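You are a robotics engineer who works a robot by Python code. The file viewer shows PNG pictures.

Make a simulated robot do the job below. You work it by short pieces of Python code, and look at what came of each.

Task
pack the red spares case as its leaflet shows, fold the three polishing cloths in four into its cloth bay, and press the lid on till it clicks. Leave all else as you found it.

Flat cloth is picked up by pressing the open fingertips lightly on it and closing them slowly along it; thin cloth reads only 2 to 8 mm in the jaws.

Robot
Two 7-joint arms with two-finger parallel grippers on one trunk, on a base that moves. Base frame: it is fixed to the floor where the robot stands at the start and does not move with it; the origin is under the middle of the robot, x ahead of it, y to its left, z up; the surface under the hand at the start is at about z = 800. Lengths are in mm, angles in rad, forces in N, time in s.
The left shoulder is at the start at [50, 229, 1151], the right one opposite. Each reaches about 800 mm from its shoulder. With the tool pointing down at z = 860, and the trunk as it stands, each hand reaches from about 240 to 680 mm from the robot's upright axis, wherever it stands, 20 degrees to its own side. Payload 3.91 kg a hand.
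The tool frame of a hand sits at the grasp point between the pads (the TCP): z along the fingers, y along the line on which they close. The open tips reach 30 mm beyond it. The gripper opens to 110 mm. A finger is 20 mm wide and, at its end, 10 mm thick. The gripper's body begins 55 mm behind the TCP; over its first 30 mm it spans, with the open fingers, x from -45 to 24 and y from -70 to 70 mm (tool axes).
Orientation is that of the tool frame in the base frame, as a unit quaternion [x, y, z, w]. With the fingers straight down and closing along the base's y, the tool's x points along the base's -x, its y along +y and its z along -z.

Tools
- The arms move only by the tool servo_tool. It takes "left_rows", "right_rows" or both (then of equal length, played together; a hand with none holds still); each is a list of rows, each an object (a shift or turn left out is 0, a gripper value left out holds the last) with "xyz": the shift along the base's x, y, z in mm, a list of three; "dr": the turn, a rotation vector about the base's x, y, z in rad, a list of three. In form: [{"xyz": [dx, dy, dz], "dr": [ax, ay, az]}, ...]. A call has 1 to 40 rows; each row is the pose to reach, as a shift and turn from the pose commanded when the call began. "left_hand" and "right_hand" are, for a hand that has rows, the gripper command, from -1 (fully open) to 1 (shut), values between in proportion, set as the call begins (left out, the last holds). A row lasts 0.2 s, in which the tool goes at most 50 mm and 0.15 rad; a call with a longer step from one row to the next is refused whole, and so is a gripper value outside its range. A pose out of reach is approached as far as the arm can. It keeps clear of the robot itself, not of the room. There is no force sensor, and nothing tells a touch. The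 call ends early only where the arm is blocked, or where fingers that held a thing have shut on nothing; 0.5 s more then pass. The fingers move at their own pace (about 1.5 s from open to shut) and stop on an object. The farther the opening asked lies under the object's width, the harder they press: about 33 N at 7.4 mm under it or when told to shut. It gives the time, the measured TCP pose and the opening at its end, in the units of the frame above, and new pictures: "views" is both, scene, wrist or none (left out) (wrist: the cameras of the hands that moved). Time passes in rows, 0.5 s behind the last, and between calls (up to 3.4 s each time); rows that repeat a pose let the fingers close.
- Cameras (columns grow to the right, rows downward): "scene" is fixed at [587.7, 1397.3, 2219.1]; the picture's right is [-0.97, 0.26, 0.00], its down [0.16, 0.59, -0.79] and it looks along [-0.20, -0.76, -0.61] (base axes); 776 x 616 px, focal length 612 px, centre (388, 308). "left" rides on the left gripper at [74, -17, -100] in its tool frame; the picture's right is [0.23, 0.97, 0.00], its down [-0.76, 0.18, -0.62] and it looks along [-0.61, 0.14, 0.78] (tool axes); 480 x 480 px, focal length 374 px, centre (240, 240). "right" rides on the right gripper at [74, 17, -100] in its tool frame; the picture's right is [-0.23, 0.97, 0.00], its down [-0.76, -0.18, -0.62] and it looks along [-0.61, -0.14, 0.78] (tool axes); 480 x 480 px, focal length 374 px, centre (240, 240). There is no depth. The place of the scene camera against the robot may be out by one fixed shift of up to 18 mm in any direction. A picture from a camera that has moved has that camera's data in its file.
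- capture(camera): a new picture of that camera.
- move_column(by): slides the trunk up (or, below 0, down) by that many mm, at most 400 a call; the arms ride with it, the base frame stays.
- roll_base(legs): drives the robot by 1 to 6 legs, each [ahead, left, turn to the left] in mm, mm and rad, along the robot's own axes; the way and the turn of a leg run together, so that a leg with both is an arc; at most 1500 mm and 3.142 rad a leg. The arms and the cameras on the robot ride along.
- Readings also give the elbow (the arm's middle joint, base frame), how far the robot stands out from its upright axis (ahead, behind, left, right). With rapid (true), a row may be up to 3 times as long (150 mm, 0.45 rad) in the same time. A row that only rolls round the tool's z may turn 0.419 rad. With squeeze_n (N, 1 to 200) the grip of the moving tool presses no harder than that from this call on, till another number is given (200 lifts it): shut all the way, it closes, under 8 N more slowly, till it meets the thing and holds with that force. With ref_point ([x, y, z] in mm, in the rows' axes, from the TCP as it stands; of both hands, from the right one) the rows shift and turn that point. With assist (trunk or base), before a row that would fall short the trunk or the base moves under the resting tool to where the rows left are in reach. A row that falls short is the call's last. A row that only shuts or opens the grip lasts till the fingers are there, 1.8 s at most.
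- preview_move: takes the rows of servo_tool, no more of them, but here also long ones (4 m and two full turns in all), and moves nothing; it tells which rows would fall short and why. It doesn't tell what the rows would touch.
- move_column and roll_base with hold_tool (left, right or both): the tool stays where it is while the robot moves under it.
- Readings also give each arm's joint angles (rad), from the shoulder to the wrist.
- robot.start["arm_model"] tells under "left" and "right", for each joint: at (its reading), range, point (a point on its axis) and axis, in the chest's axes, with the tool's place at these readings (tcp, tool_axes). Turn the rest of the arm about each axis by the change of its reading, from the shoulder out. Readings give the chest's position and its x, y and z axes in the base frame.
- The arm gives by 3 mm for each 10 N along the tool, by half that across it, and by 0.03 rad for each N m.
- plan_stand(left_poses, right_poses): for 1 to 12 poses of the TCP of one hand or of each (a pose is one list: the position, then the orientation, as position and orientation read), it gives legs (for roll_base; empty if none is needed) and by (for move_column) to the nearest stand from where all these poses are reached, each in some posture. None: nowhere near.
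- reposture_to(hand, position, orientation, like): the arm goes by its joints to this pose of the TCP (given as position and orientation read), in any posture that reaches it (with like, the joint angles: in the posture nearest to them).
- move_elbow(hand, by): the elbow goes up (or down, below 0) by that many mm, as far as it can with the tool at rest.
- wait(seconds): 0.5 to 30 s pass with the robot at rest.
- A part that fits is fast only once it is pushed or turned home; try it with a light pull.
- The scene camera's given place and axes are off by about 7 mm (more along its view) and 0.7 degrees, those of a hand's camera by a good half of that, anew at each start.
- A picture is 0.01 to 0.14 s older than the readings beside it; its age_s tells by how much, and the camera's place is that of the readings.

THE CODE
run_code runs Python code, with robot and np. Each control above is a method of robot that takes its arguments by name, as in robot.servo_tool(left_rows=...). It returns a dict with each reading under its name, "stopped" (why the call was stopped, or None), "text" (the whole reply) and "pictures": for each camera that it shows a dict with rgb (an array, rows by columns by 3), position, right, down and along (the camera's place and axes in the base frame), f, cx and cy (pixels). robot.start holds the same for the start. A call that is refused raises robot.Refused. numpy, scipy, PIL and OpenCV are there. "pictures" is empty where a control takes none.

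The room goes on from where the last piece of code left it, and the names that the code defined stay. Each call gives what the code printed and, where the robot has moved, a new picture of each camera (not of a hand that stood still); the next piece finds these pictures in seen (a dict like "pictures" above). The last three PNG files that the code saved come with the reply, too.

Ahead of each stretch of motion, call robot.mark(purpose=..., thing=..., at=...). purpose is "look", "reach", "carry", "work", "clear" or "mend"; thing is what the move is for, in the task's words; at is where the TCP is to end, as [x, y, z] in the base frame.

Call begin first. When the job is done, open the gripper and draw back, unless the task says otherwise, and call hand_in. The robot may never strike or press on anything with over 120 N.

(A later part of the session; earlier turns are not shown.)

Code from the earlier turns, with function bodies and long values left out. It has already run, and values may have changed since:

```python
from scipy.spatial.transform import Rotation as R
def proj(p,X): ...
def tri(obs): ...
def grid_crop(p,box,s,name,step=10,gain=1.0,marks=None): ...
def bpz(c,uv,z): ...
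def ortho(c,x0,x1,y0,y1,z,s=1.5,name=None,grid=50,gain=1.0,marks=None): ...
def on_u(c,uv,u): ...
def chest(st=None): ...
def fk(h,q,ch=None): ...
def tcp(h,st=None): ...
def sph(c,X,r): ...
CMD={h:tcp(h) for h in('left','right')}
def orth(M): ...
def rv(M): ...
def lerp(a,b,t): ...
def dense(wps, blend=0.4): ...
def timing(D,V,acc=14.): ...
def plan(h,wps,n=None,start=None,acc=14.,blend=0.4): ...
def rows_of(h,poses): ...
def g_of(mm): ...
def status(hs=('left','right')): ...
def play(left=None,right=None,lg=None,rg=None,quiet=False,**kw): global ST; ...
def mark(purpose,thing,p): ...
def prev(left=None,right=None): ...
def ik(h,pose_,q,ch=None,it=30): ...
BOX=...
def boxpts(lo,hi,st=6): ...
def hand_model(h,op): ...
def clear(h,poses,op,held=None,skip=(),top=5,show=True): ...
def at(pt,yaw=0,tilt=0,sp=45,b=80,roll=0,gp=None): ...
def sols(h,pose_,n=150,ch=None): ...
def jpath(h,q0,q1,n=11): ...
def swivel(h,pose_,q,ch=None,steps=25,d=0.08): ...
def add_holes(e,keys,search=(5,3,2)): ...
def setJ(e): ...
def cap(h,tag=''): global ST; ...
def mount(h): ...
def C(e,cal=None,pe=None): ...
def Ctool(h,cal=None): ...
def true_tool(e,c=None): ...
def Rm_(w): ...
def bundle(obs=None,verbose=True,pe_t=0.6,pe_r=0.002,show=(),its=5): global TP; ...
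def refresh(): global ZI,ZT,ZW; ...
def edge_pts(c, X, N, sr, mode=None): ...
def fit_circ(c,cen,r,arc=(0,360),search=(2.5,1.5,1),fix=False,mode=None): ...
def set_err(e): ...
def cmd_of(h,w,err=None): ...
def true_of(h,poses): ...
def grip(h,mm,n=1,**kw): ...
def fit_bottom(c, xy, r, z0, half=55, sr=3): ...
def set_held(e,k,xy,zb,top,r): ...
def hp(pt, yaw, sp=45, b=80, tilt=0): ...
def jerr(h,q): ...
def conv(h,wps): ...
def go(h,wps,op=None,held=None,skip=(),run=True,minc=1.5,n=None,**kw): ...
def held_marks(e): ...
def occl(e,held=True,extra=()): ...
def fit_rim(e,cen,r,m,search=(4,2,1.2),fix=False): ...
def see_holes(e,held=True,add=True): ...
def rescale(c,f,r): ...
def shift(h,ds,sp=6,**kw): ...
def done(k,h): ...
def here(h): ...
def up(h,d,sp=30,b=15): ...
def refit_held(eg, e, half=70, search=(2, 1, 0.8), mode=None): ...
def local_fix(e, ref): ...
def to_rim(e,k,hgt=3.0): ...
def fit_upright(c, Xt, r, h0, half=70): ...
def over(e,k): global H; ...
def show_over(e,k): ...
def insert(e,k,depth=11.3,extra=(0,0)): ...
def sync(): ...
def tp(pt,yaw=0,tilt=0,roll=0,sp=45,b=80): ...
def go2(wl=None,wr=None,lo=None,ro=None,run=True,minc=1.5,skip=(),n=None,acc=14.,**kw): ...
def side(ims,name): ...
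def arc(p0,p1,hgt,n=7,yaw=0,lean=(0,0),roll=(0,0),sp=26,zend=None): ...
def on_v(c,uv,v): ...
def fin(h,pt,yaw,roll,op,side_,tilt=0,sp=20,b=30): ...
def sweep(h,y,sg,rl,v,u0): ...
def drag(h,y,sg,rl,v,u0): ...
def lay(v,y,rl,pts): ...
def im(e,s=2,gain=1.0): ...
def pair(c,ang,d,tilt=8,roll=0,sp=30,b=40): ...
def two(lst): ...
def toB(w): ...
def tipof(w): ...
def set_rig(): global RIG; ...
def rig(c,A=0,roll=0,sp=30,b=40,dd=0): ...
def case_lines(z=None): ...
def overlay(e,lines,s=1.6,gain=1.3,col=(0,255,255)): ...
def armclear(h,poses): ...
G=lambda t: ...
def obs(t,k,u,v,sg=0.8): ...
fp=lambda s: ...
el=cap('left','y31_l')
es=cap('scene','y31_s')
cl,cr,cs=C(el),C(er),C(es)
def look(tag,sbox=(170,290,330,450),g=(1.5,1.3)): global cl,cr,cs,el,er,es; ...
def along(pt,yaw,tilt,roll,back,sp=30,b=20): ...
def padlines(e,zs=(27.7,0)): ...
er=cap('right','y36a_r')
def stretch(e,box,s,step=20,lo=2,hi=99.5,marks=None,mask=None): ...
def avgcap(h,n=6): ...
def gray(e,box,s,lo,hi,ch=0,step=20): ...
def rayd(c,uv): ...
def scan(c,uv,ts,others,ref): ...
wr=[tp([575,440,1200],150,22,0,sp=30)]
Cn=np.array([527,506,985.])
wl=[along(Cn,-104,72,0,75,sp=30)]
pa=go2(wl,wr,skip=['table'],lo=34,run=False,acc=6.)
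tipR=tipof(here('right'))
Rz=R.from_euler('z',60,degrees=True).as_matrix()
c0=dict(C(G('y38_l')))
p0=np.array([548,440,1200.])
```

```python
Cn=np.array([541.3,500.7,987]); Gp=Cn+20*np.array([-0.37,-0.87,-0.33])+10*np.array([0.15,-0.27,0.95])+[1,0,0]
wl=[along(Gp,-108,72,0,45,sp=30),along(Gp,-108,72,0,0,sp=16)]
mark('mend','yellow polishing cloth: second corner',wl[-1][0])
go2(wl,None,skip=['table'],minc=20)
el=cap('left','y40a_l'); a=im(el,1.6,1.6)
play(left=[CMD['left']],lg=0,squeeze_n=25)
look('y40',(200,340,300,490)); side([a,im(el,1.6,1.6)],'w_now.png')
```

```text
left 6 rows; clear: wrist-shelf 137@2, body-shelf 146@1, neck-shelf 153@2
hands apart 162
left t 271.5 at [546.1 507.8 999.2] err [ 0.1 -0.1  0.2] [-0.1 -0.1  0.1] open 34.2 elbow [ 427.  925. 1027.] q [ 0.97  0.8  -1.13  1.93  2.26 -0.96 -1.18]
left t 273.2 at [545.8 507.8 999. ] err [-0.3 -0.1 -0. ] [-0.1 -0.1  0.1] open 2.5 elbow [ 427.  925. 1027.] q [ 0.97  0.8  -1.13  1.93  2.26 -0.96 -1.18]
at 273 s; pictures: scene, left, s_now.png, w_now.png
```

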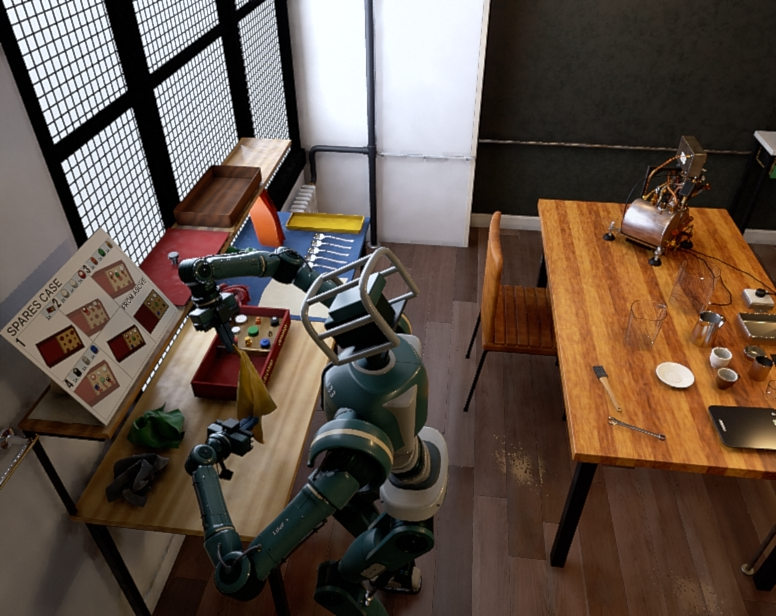

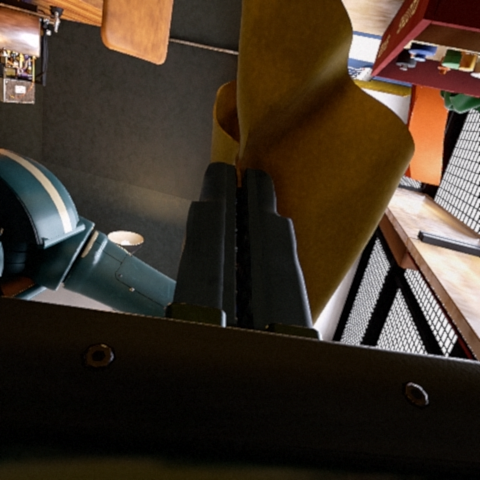

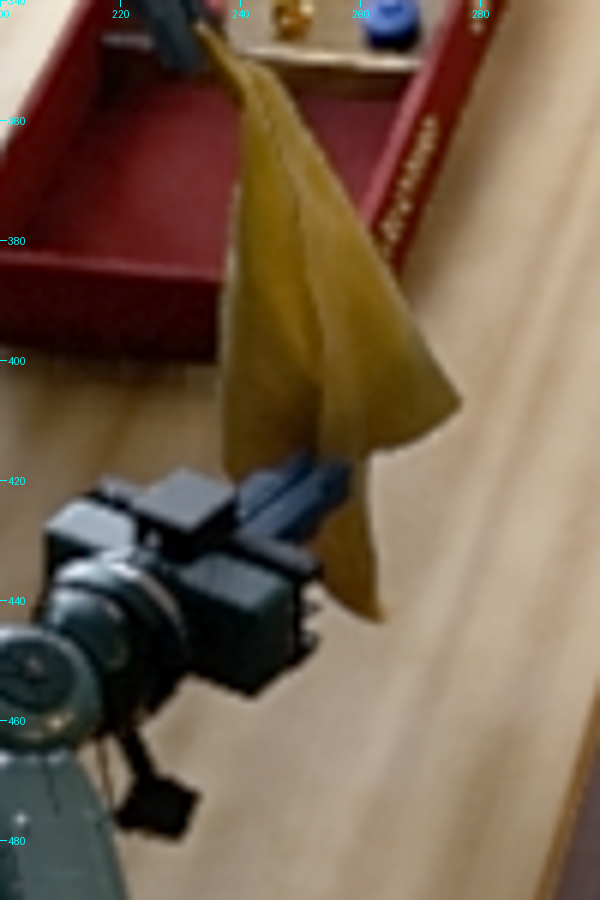

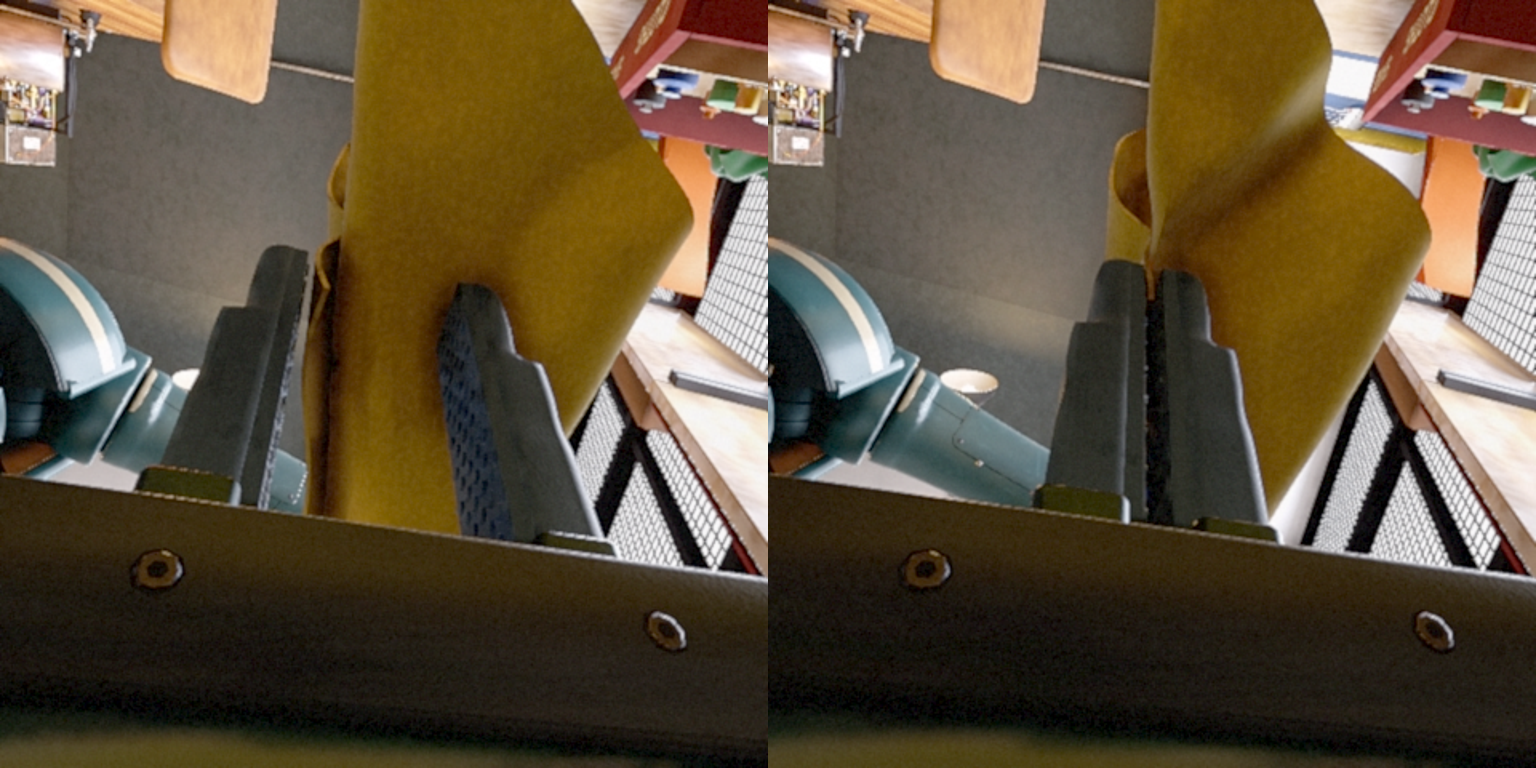

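```python
play(left=[CMD['left']],lg=26,quiet=True)
go2([along(Gp+[-2,0,0],-108,72,0,24,sp=14)],None,skip=['table'],minc=20)
```

```text
left 3 rows; clear: wrist-shelf 144@2, body-shelf 153@2, neck-shelf 160@2
hands apart 163
left t 275.3 at [ 551.2  529.3 1006.1] err [ 0.2 -0.3 -0.5] [-0.  -0.1  0.2] open 25.6 elbow [ 418.  935. 1032.] q [ 0.96  0.84 -1.09  1.92  2.3  -1.01 -1.2 ]
at 275 s; pictures: scene, left
```

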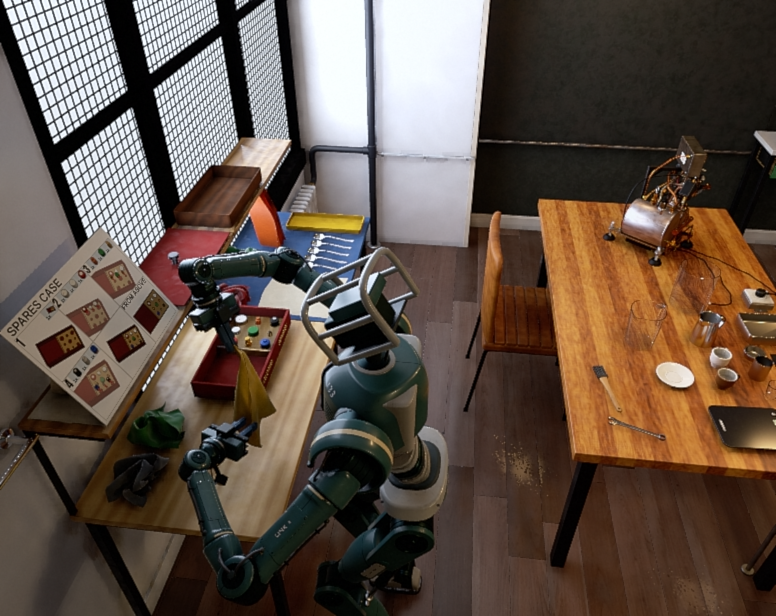

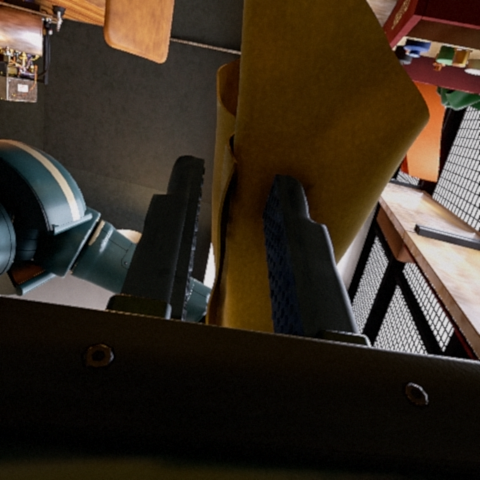

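```python
look('y41',None)
side([grid_crop(es,(220,380,290,460),10,None,10,gain=1.6),grid_crop(el,(140,40,340,300),4,None,20,gain=1.8)],'w_now.png')
print(tipof(here('left')).round(1))
```

```text
[541.5 502.3 997.3]
at 278 s; pictures: w_now.png
```

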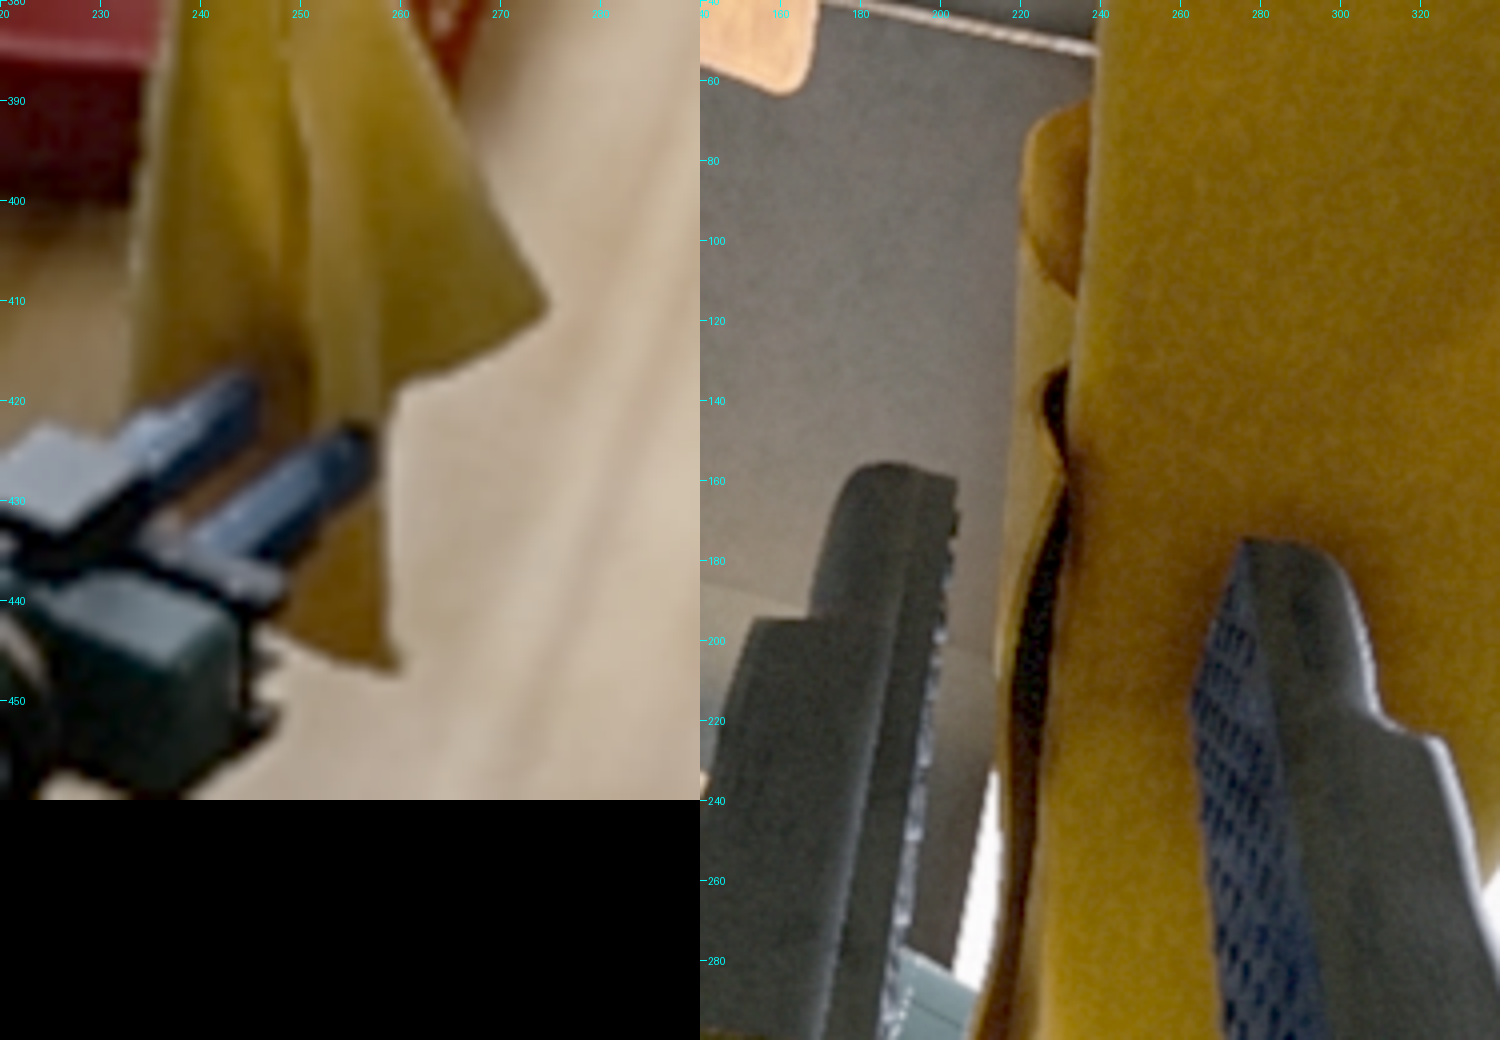

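```python
p,Q=true_tool(el)
def intool(e,uv,zt):
    c=C(e); p,Q=true_tool(e); o=Q.T@(c['position']-p); d=Q.T@rayd(c,uv); t=(zt-o[2])/d[2]; return o+t*d
for uv in[(231.5,157),(224,180),(218.5,205),(217,230),(225,140),(233,132),(237,110),(239,60),(229,200),(226,260)]:
    print(uv,[intool(el,uv,z).round(1) for z in(30,40,50)])
print('main fold',tri([(cl,238,90),(cs,258.5,430)]),tri([(cl,239,60),(cs,258.5,434)]))
print('corner',tri([(cl,231.5,157),(cs,251.5,425)]))
```

```text
(231.5, 157) [array([11.1, -3.9, 30. ]), array([ 6.2, -3. , 40. ]), array([ 1.3, -2. , 50. ])]
(224, 180) [array([ 0.9, -4.7, 30. ]), array([-4.8, -3.8, 40. ]), array([-10.5,  -2.9,  50. ])]
(218.5, 205) [array([-11.1,  -4.6,  30. ]), array([-17.7,  -3.7,  40. ]), array([-24.2,  -2.8,  50. ])]
(217, 230) [array([-23.9,  -2.8,  30. ]), array([-31.4,  -1.7,  40. ]), array([-39. ,  -0.7,  50. ])]
(225, 140) [array([17.1, -7.6, 30. ]), array([12.7, -6.9, 40. ]), array([ 8.3, -6.3, 50. ])]
(233, 132) [array([20.7, -5.4, 30. ]), array([16.6, -4.6, 40. ]), array([12.5, -3.8, 50. ])]
(237, 110) [array([28.7, -5.7, 30. ]), array([25.2, -5. , 40. ]), array([21.7, -4.2, 50. ])]
(239, 60) [array([44.4, -8.6, 30. ]), array([42.1, -8.1, 40. ]), array([39.8, -7.5, 50. ])]
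(229, 200) [array([-7.7, -0.9, 30. ]), array([-14.1,   0.3,  40. ]), array([-20.4,   1.5,  50. ])]
(226, 260) [array([-40. ,   4.5,  30. ]), array([-48.9,   6.1,  40. ]), array([-57.7,   7.7,  50. ])]
main fold (array([531.75559105, 492.42716873, 961.18929758]), [array([-4.2, -4.1]), array([-0.7, -0.5])]) (array([531.42320027, 497.73317987, 951.34240998]), [array([-4.3, -4.4]), array([-0.6, -0.5])])
corner (array([540.52254068, 501.87952368, 987.12868869]), [array([4.6, 3.9]), array([0.8, 0.4])])
at 278 s; pictures: none, as the robot has not moved
```

```python
p0,Q0=here('left')
W=lambda x,y,z,sp=8,b=2:(p0+Q0@np.array([x,y,z],float),Q0,sp,b)
go2([W(2,-7.7,-2,sp=6)],None,lo=12,skip=['table'],n=3)
go2([W(2,-7.7,19,sp=7)],None,skip=['table'],acc=6.)
look('y42',None)
side([grid_crop(es,(220,380,290,460),10,None,10,gain=1.6),grid_crop(el,(140,40,340,300),4,None,20,gain=1.8)],'w_now.png')
```

```text
left 3 rows; clear: wrist-shelf 146@0, body-shelf 155@0, neck-shelf 162@0
hands apart 169
left t 278.9 at [ 543.8  534.3 1004.8] err [-0.6 -0.  -0.4] [-0.1 -0.1  0.1] open 11.5 elbow [ 411.  940. 1033.] q [ 0.94  0.87 -1.08  1.95  2.3  -1.   -1.21]
left 4 rows; clear: wrist-shelf 153@0, body-shelf 162@0, neck-shelf 168@0
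hands apart 164
left t 280.3 at [538.3 514.8 998.6] err [-0.1 -0.4 -0. ] [-0.1 -0.1  0.1] open 11.5 elbow [ 419.  932. 1030.] q [ 0.96  0.83 -1.13  1.96  2.27 -0.95 -1.19]
at 280 s; pictures: scene, left, w_now.png
```

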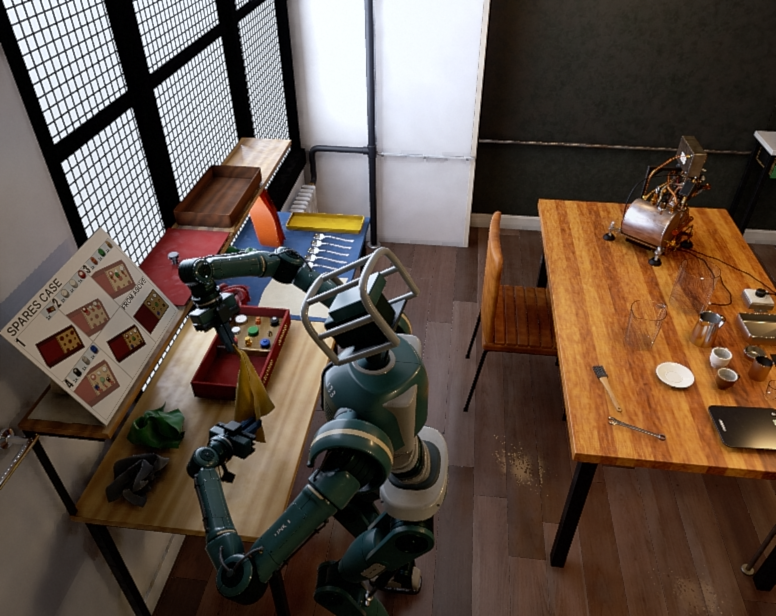

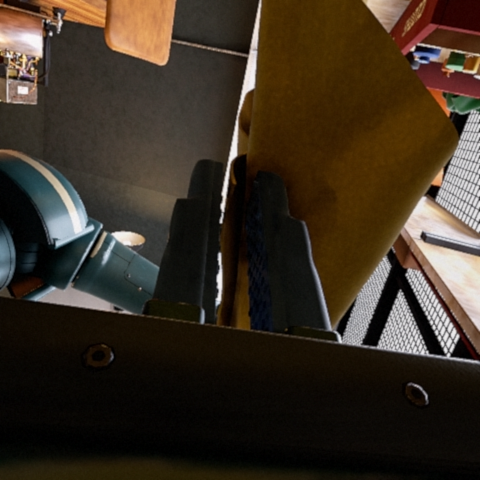

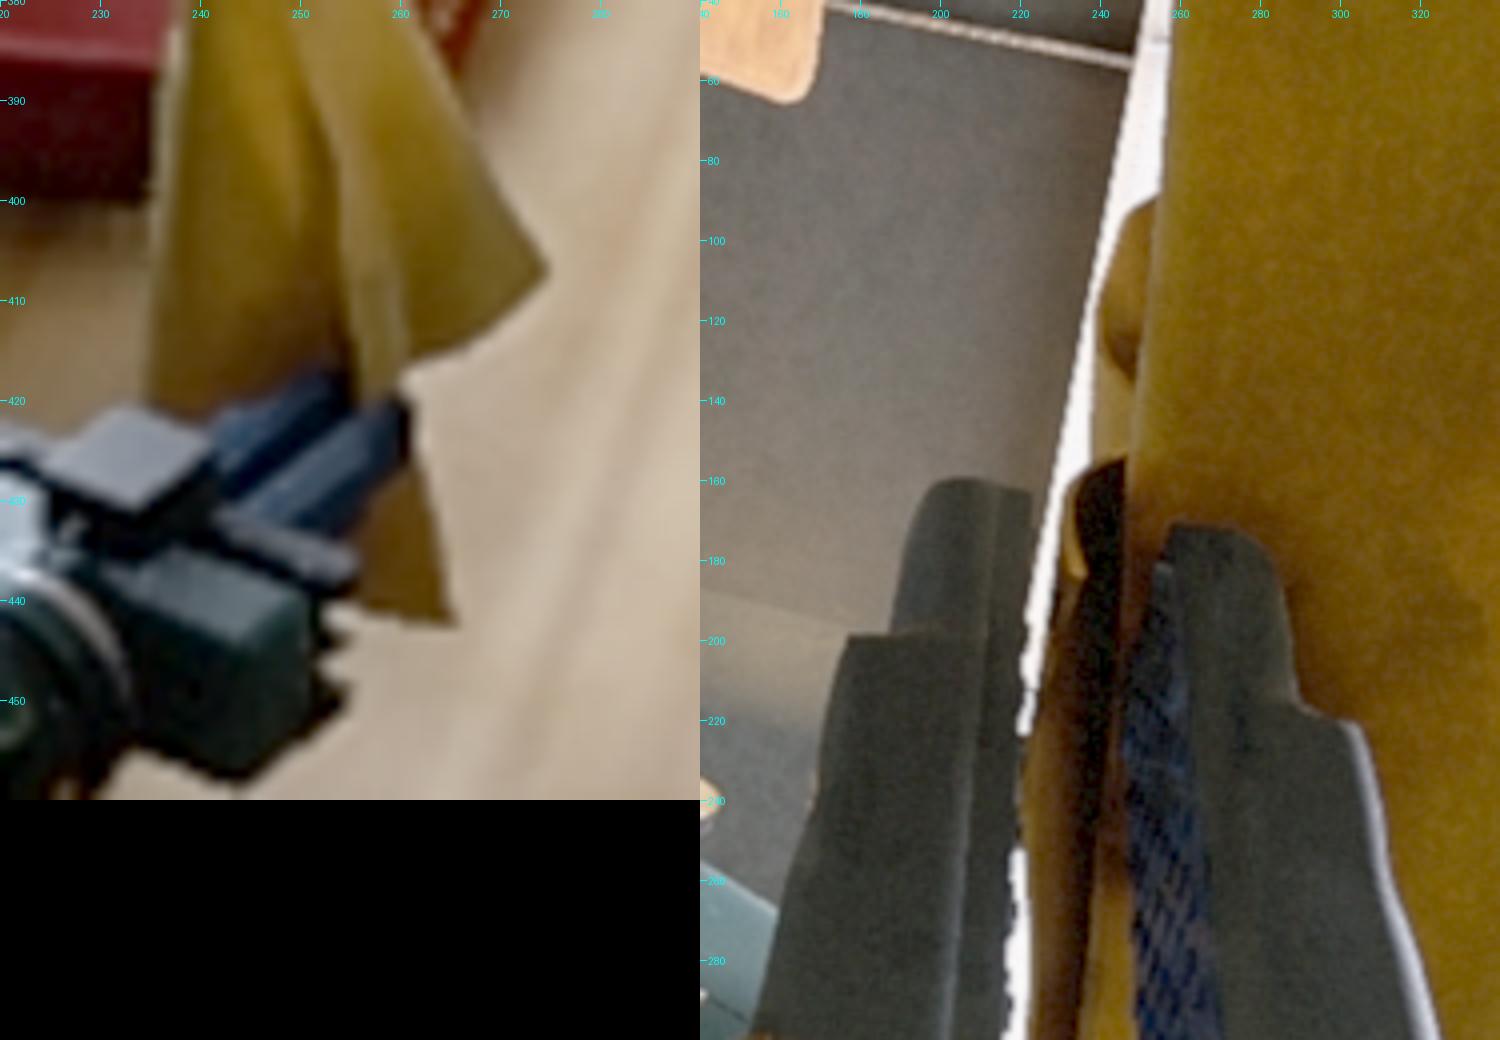

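```python
print([intool(el,(235,184),z).round(1) for z in(12,17,22,27)])
go2([W(3,-8.2,25.5,sp=6)],None,skip=['table'],acc=6.)
el=cap('left','y43a_l'); a=grid_crop(el,(140,40,340,300),4,None,20,gain=1.8)
play(left=[CMD['left']],lg=0,squeeze_n=25)
look('y43',None)
side([a,grid_crop(el,(140,40,340,300),4,None,20,gain=1.8)],'w_now.png')
```

```text
[array([10.4, -2.3, 12. ]), array([ 7.5, -1.7, 17. ]), array([ 4.6, -1.1, 22. ]), array([ 1.8, -0.5, 27. ])]
left 2 rows; clear: wrist-shelf 160@0, body-shelf 169@0, neck-shelf 176@0
hands apart 164
left t 281.1 at [536.  509.7 995.6] err [-0.1 -0.2 -0. ] [-0.1 -0.1  0.1] open 11.5 elbow [ 421.  930. 1028.] q [ 0.96  0.82 -1.14  1.97  2.26 -0.93 -1.18]
left t 282.3 at [536.1 509.8 995.5] err [-0.1 -0.  -0.1] [-0.1 -0.1  0.1] open 1.8 elbow [ 421.  930. 1028.] q [ 0.96  0.82 -1.14  1.97  2.26 -0.93 -1.18]
at 283 s; pictures: scene, left, w_now.png
```

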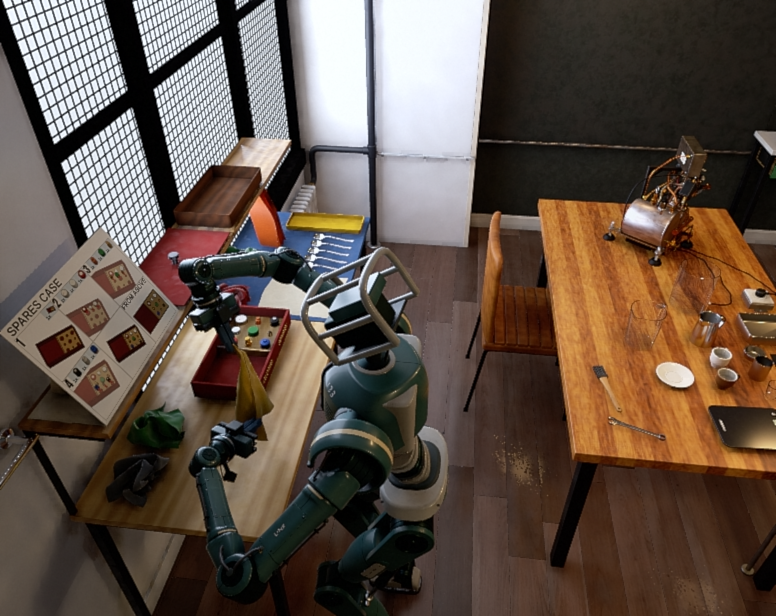

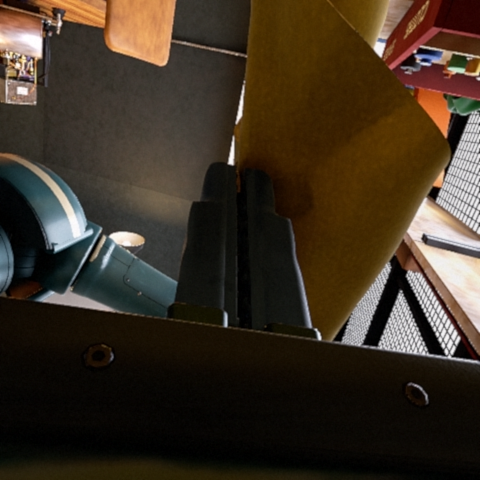

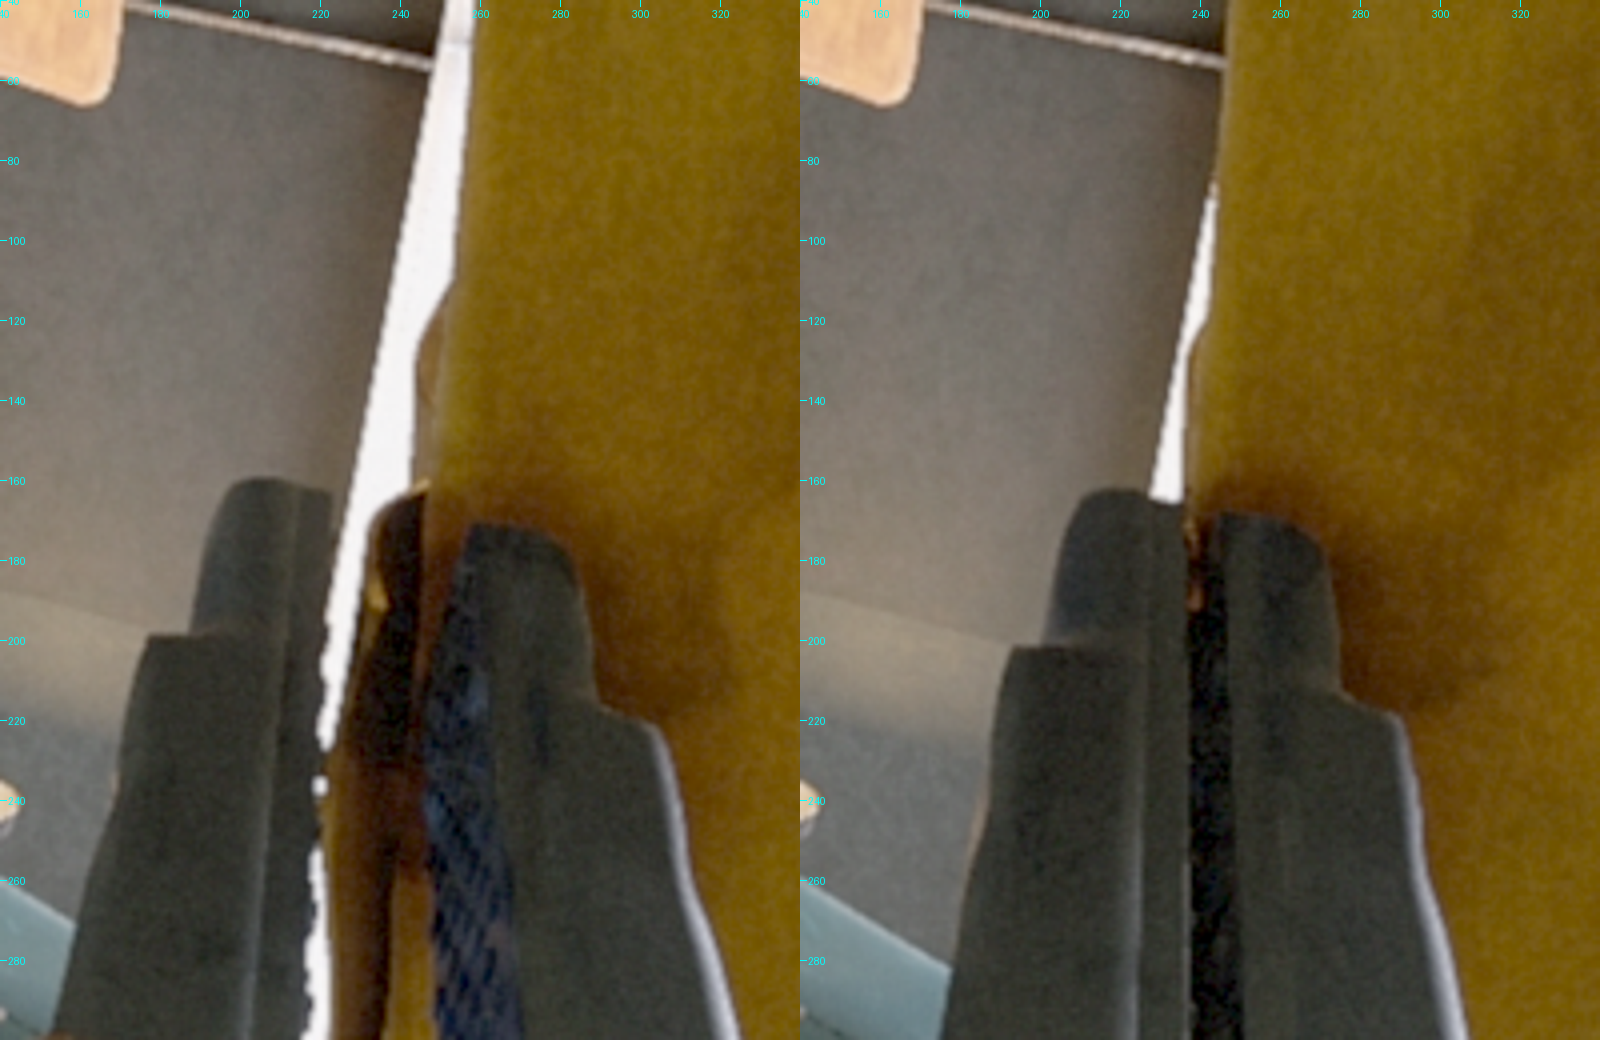

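```python
import inspect
status()
look('n0',None)
```

```text
left t 282.3 at [536.1 509.8 995.5] err [-0.1 -0.  -0.1] [-0.1 -0.1  0.1] open 1.8 elbow [ 421.  930. 1028.] q [ 0.96  0.82 -1.14  1.97  2.26 -0.93 -1.18]
right t 282.3 at [ 586.   431.4 1227.6] err [ 0.2 -0.1  0.5] [ 0.   0.1 -0. ] open 2.2 elbow [ 502.  166. 1275.] q [ 1.99  0.36 -1.36  1.32  2.31 -1.95 -1.37]
at 283 s; pictures: w_now.png
```

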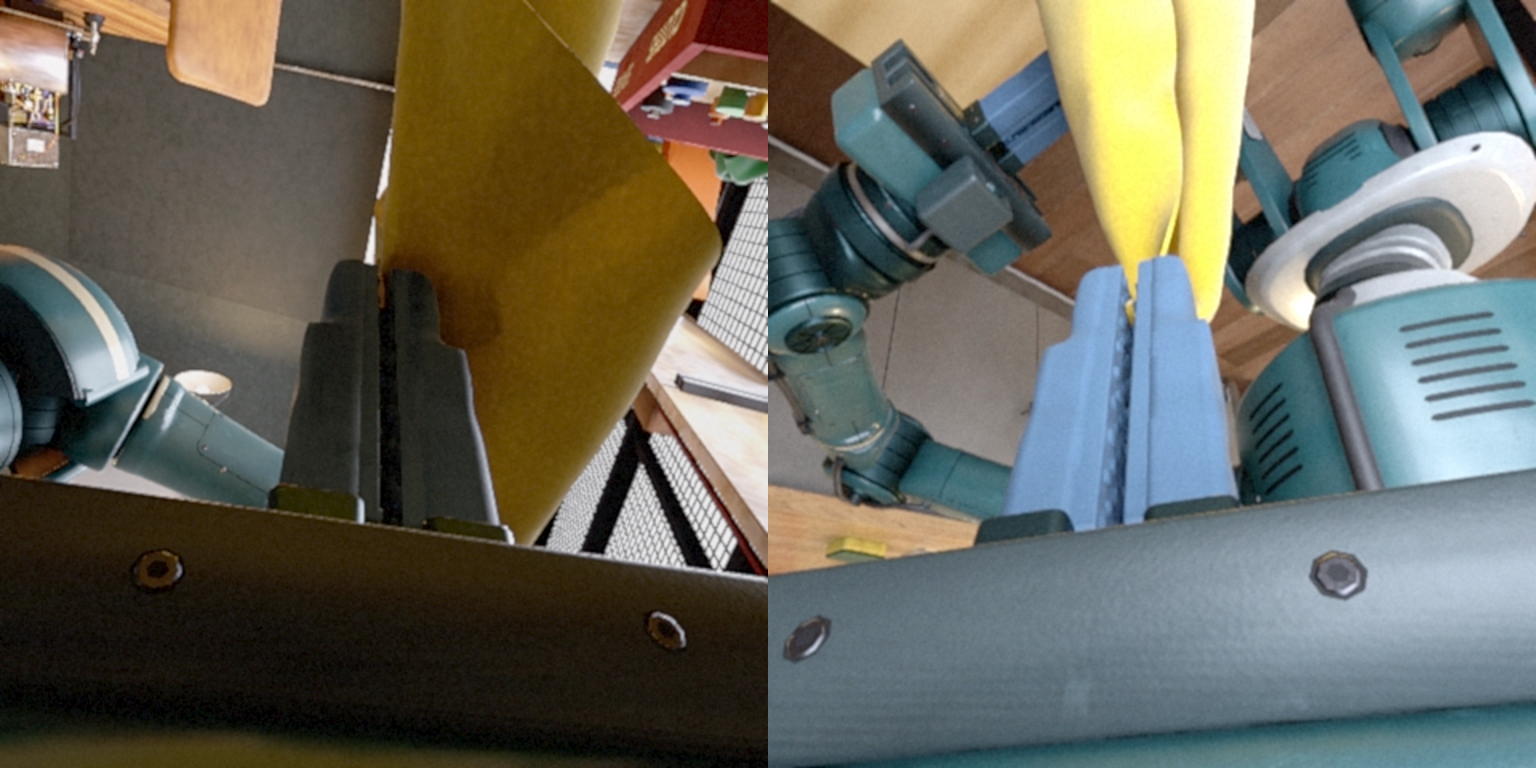

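```python
print(BOX)
tl,trr=tipof(here('left')),tipof(here('right')); print(tl,trr)
from scipy.spatial.transform import Slerp
def slerpv(a,b,t):
    a=a/np.linalg.norm(a); b=b/np.linalg.norm(b); w=np.arccos(a@b); return (np.sin((1-t)*w)*a+np.sin(t*w)*b)/np.sin(w)
c0=(tl+trr)/2; c1=np.array([560,490,1095.]); d0=tl-trr; d1=np.array([0,1.,0])
wl=[];wr=[]
for t in (.2,.4,.6,.8,1):
    c=c0+(c1-c0)*t; e=slerpv(d0,d1,t); D=np.linalg.norm(d0)+(220-np.linalg.norm(d0))*t-8*np.sin(np.pi*t)
    wl.append(tp(c+e*D/2,-108+18*t,72+(10-72)*t,0,35,30)); wr.append(tp(c-e*D/2,150-60*min(1,t*1.2),22+(12-22)*t,0,35,30))
pa=go2(wl,wr,run=False)
for h in pa: armclear(h,pa[h])
```

```text
{'table': ([442, -1100, 700], [1004, 705, np.float64(799.9937505846309)]), 'shelf': ([777, -1100, np.float64(1136.1937505846308)], [1010, 710, np.float64(1171.1937505846308)]), 'leaflet': ([788, 258, 1165], [1010, 725, 1450]), 'wF': ([np.float64(614.9317018304349), np.float64(-141.8483750263801), np.float64(799.9937505846309)], [np.float64(622.9317018304349), np.float64(256.96510082635893), np.float64(869.5546500980398)]), 'wB': ([np.float64(821.0676321432134), np.float64(-141.8483750263801), np.float64(799.9937505846309)], [np.float64(829.0676321432134), np.float64(256.96510082635893), np.float64(869.5546500980398)]), 'wR': ([np.float64(614.9317018304349), np.float64(-141.8483750263801), np.float64(799.9937505846309)], [np.float64(829.0676321432134), np.float64(-133.8483750263801), np.float64(869.5546500980398)]), 'wL': ([np.float64(614.9317018304349), np.float64(248.96510082635893), np.float64(799.9937505846309)], [np.float64(829.0676321432134), np.float64(256.96510082635893), np.float64(869.5546500980398)]), 'div': ([np.float64(622.9317018304349), np.float64(54.82185855710532), np.float64(799.9937505846309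)], [np.float64(821.0676321432134), np.float64(60.82185855710532), np.float64(842.4994333095168)]), 'insert': ([np.float64(622.9317018304349), np.float64(-133.8483750263801), np.float64(799.9937505846309)], [np.float64(821.0676321432134), np.float64(57.82185855710532), np.float64(828.193750584631)]), 'floor': ([np.float64(622.9317018304349), np.float64(57.82185855710532), np.float64(799.9937505846309)], [np.float64(821.0676321432134), np.float64(248.96510082635893), 814.5])}
[526.44697214 482.65885449 986.58330496] [ 575.  440. 1200.]
left 13 rows; clear: cam-table 134@0, body-shelf 147@12, body-leaflet 158@12
right 13 rows; clear: cam-leaflet 91@0, wrist-leaflet 103@0, neck-leaflet 115@0
hands apart 162
every row is in reach
left arm clear 152 @ 1 ik err 0.2 q end [ 1.8   0.74 -1.29  1.97  1.94 -1.71 -0.24] elbow [ 468.  909. 1210.]
right arm clear 95 @ 0 ik err 0.3 q end [ 2.04  0.75 -1.6   1.96  2.07 -1.51 -0.33] elbow [ 445.   59. 1259.]
at 283 s; pictures: scene
```

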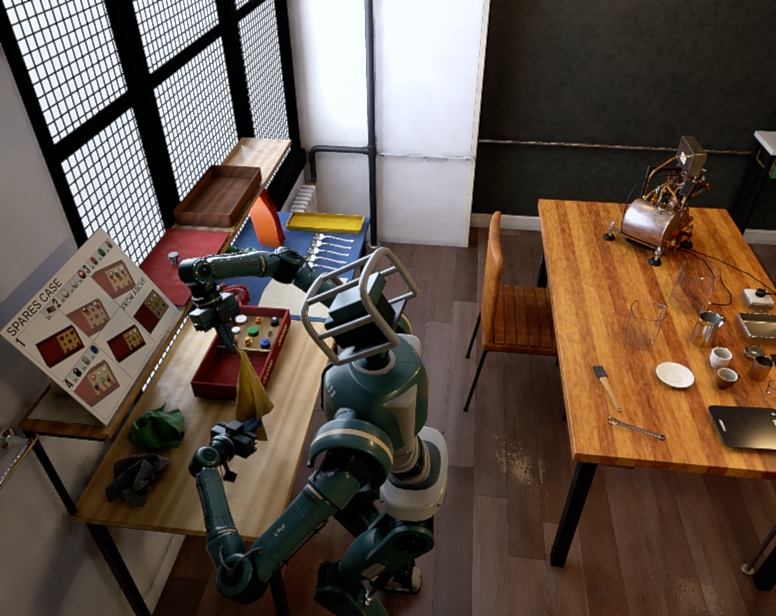

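```python
mark('work','yellow polishing cloth: spread it between both hands',c1+[0,110,30])
go2(wl,wr)
```

```text
left 13 rows; clear: cam-table 134@0, body-shelf 147@12, body-leaflet 158@12
right 13 rows; clear: cam-leaflet 91@0, wrist-leaflet 103@0, neck-leaflet 115@0
hands apart 162
left t 286.0 at [ 560.1  606.4 1124. ] err [-0.3 -0.2  0.1] [ 0.  -0.1  0.2] open 1.8 elbow [ 468.  910. 1211.] q [ 1.8   0.74 -1.3   1.97  1.94 -1.71 -0.24]
right t 286.0 at [ 562.1  371.  1124. ] err [ 0.  -0.4  0.4] [-0.  -0.1  0. ] open 2.2 elbow [ 445.   59. 1258.] q [ 2.04  0.75 -1.59  1.96  2.07 -1.52 -0.33]
at 286 s; pictures: scene, right, left
```

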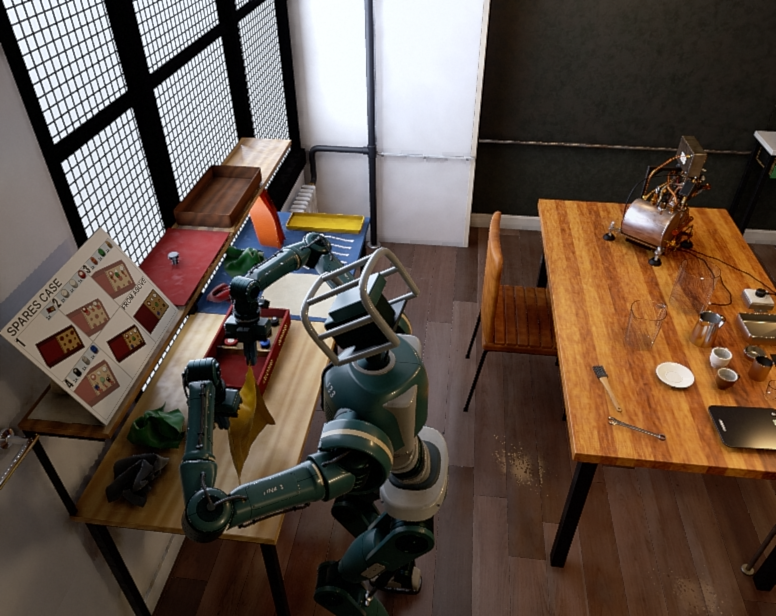

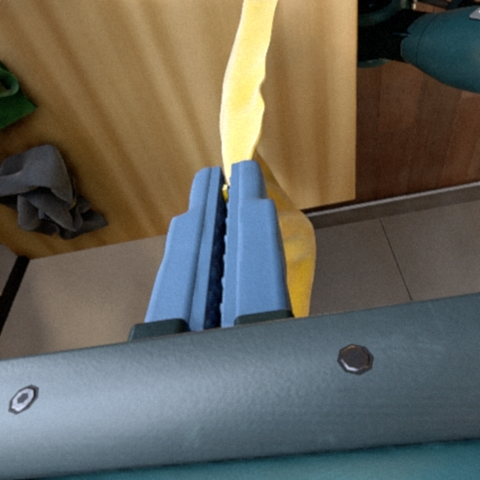

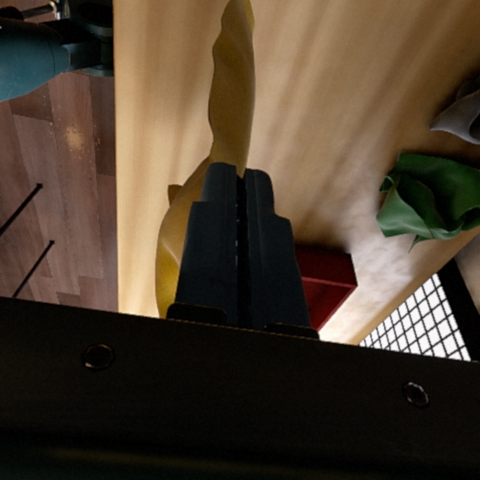

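```python
look('n1',(150,290,350,490))
```

```text
at 288 s; pictures: w_now.png, s_now.png
```

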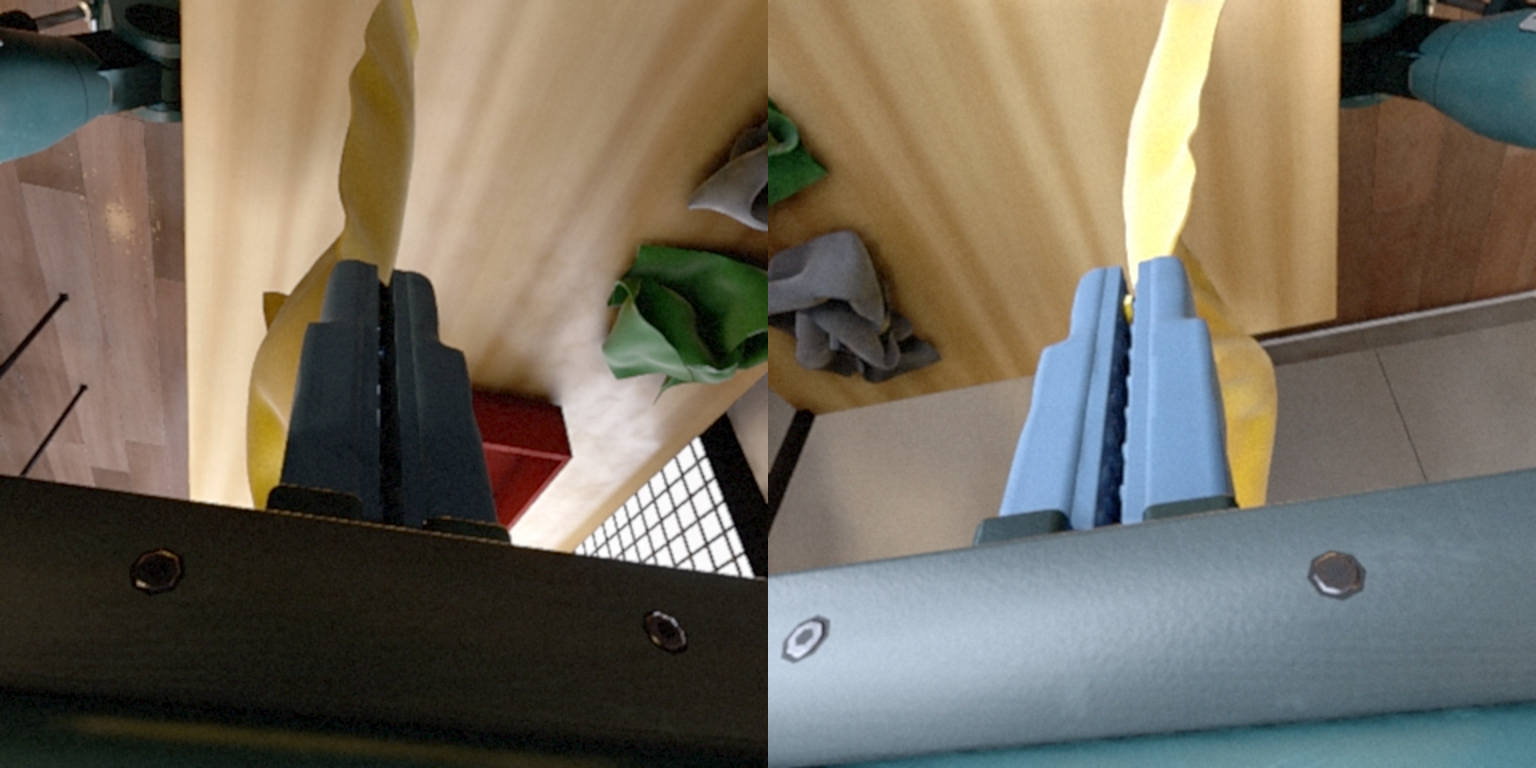

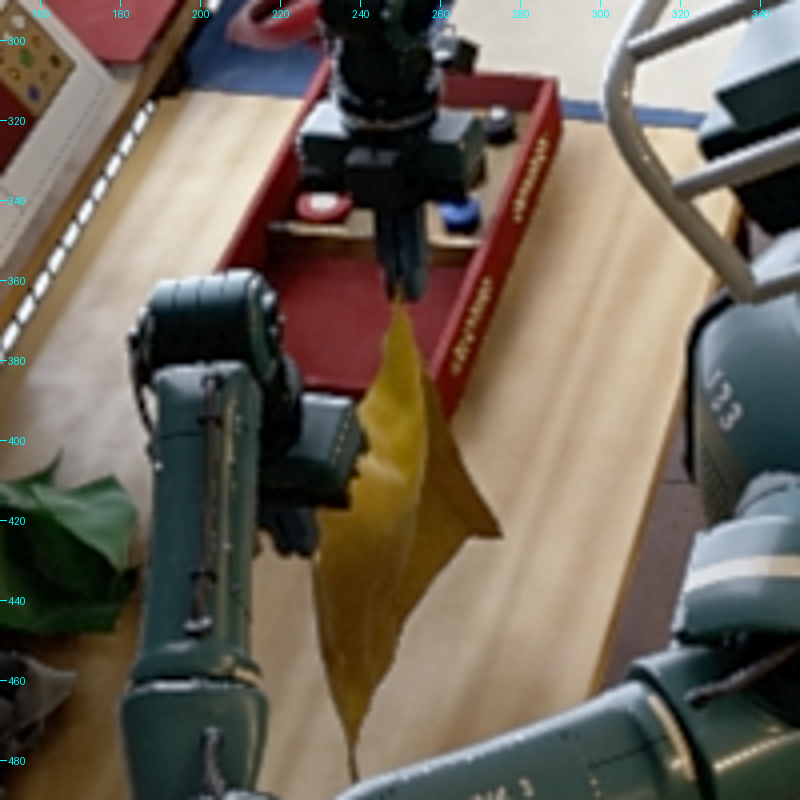

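```python
for P in ([560,365,835],[560,615,835],[560,380,1095],[560,600,1095],[560,490,1085],[560,490,1000],[530,490,1000],[530,490,1060]):
    print(P,proj(cs,np.array(P,float)).round(1),proj(cl,np.array(P,float)).round(0),proj(cr,np.array(P,float)).round(0))
print(tri([(cs,275,424),(cl,263/1.6,294/1.6)]))
print(tri([(cs,238.5,486),(cr,(1272-768)/1.6,352/1.6)]))
es=cap('scene','n1b'); cs=C(es)
a=grid_crop(es,(200,350,300,500),7,None,10,gain=1.8)
b=grid_crop(el,(120,0,300,330),3.2,None,20,gain=2.2)
c_=grid_crop(er,(180,0,340,330),3.2,None,20,gain=0.6)
side([a,b,c_],'s_now.png')
```

```text
[560, 365, 835] [266.6 424.1] [202. 189.] [220. -44.]
[560, 615, 835] [240.6 495.8] [249. -38.] [270. 185.]
[560, 380, 1095] [252.9 363.3] [176. 385.] [235. 190.]
[560, 600, 1095] [226.1 425.7] [233. 186.] [297. 383.]
[560, 490, 1085] [240.9 395.5] [196. 307.] [276. 307.]
[560, 490, 1000] [245.7 418.1] [207. 211.] [264. 210.]
[530, 490, 1000] [256.8 419.1] [168. 204.] [303. 202.]
[530, 490, 1060] [253.6 403.3] [154. 267.] [317. 266.]
(array([515.97286036, 408.93996919, 889.65628354]), [array([-0. ,  0.3]), array([-0.1,  0.8])])
(array([530.9785986 , 630.09186595, 902.94221453]), [array([7.2, 0. ]), array([-13.5,   7.1])])
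at 288 s; pictures: s_now.png
```

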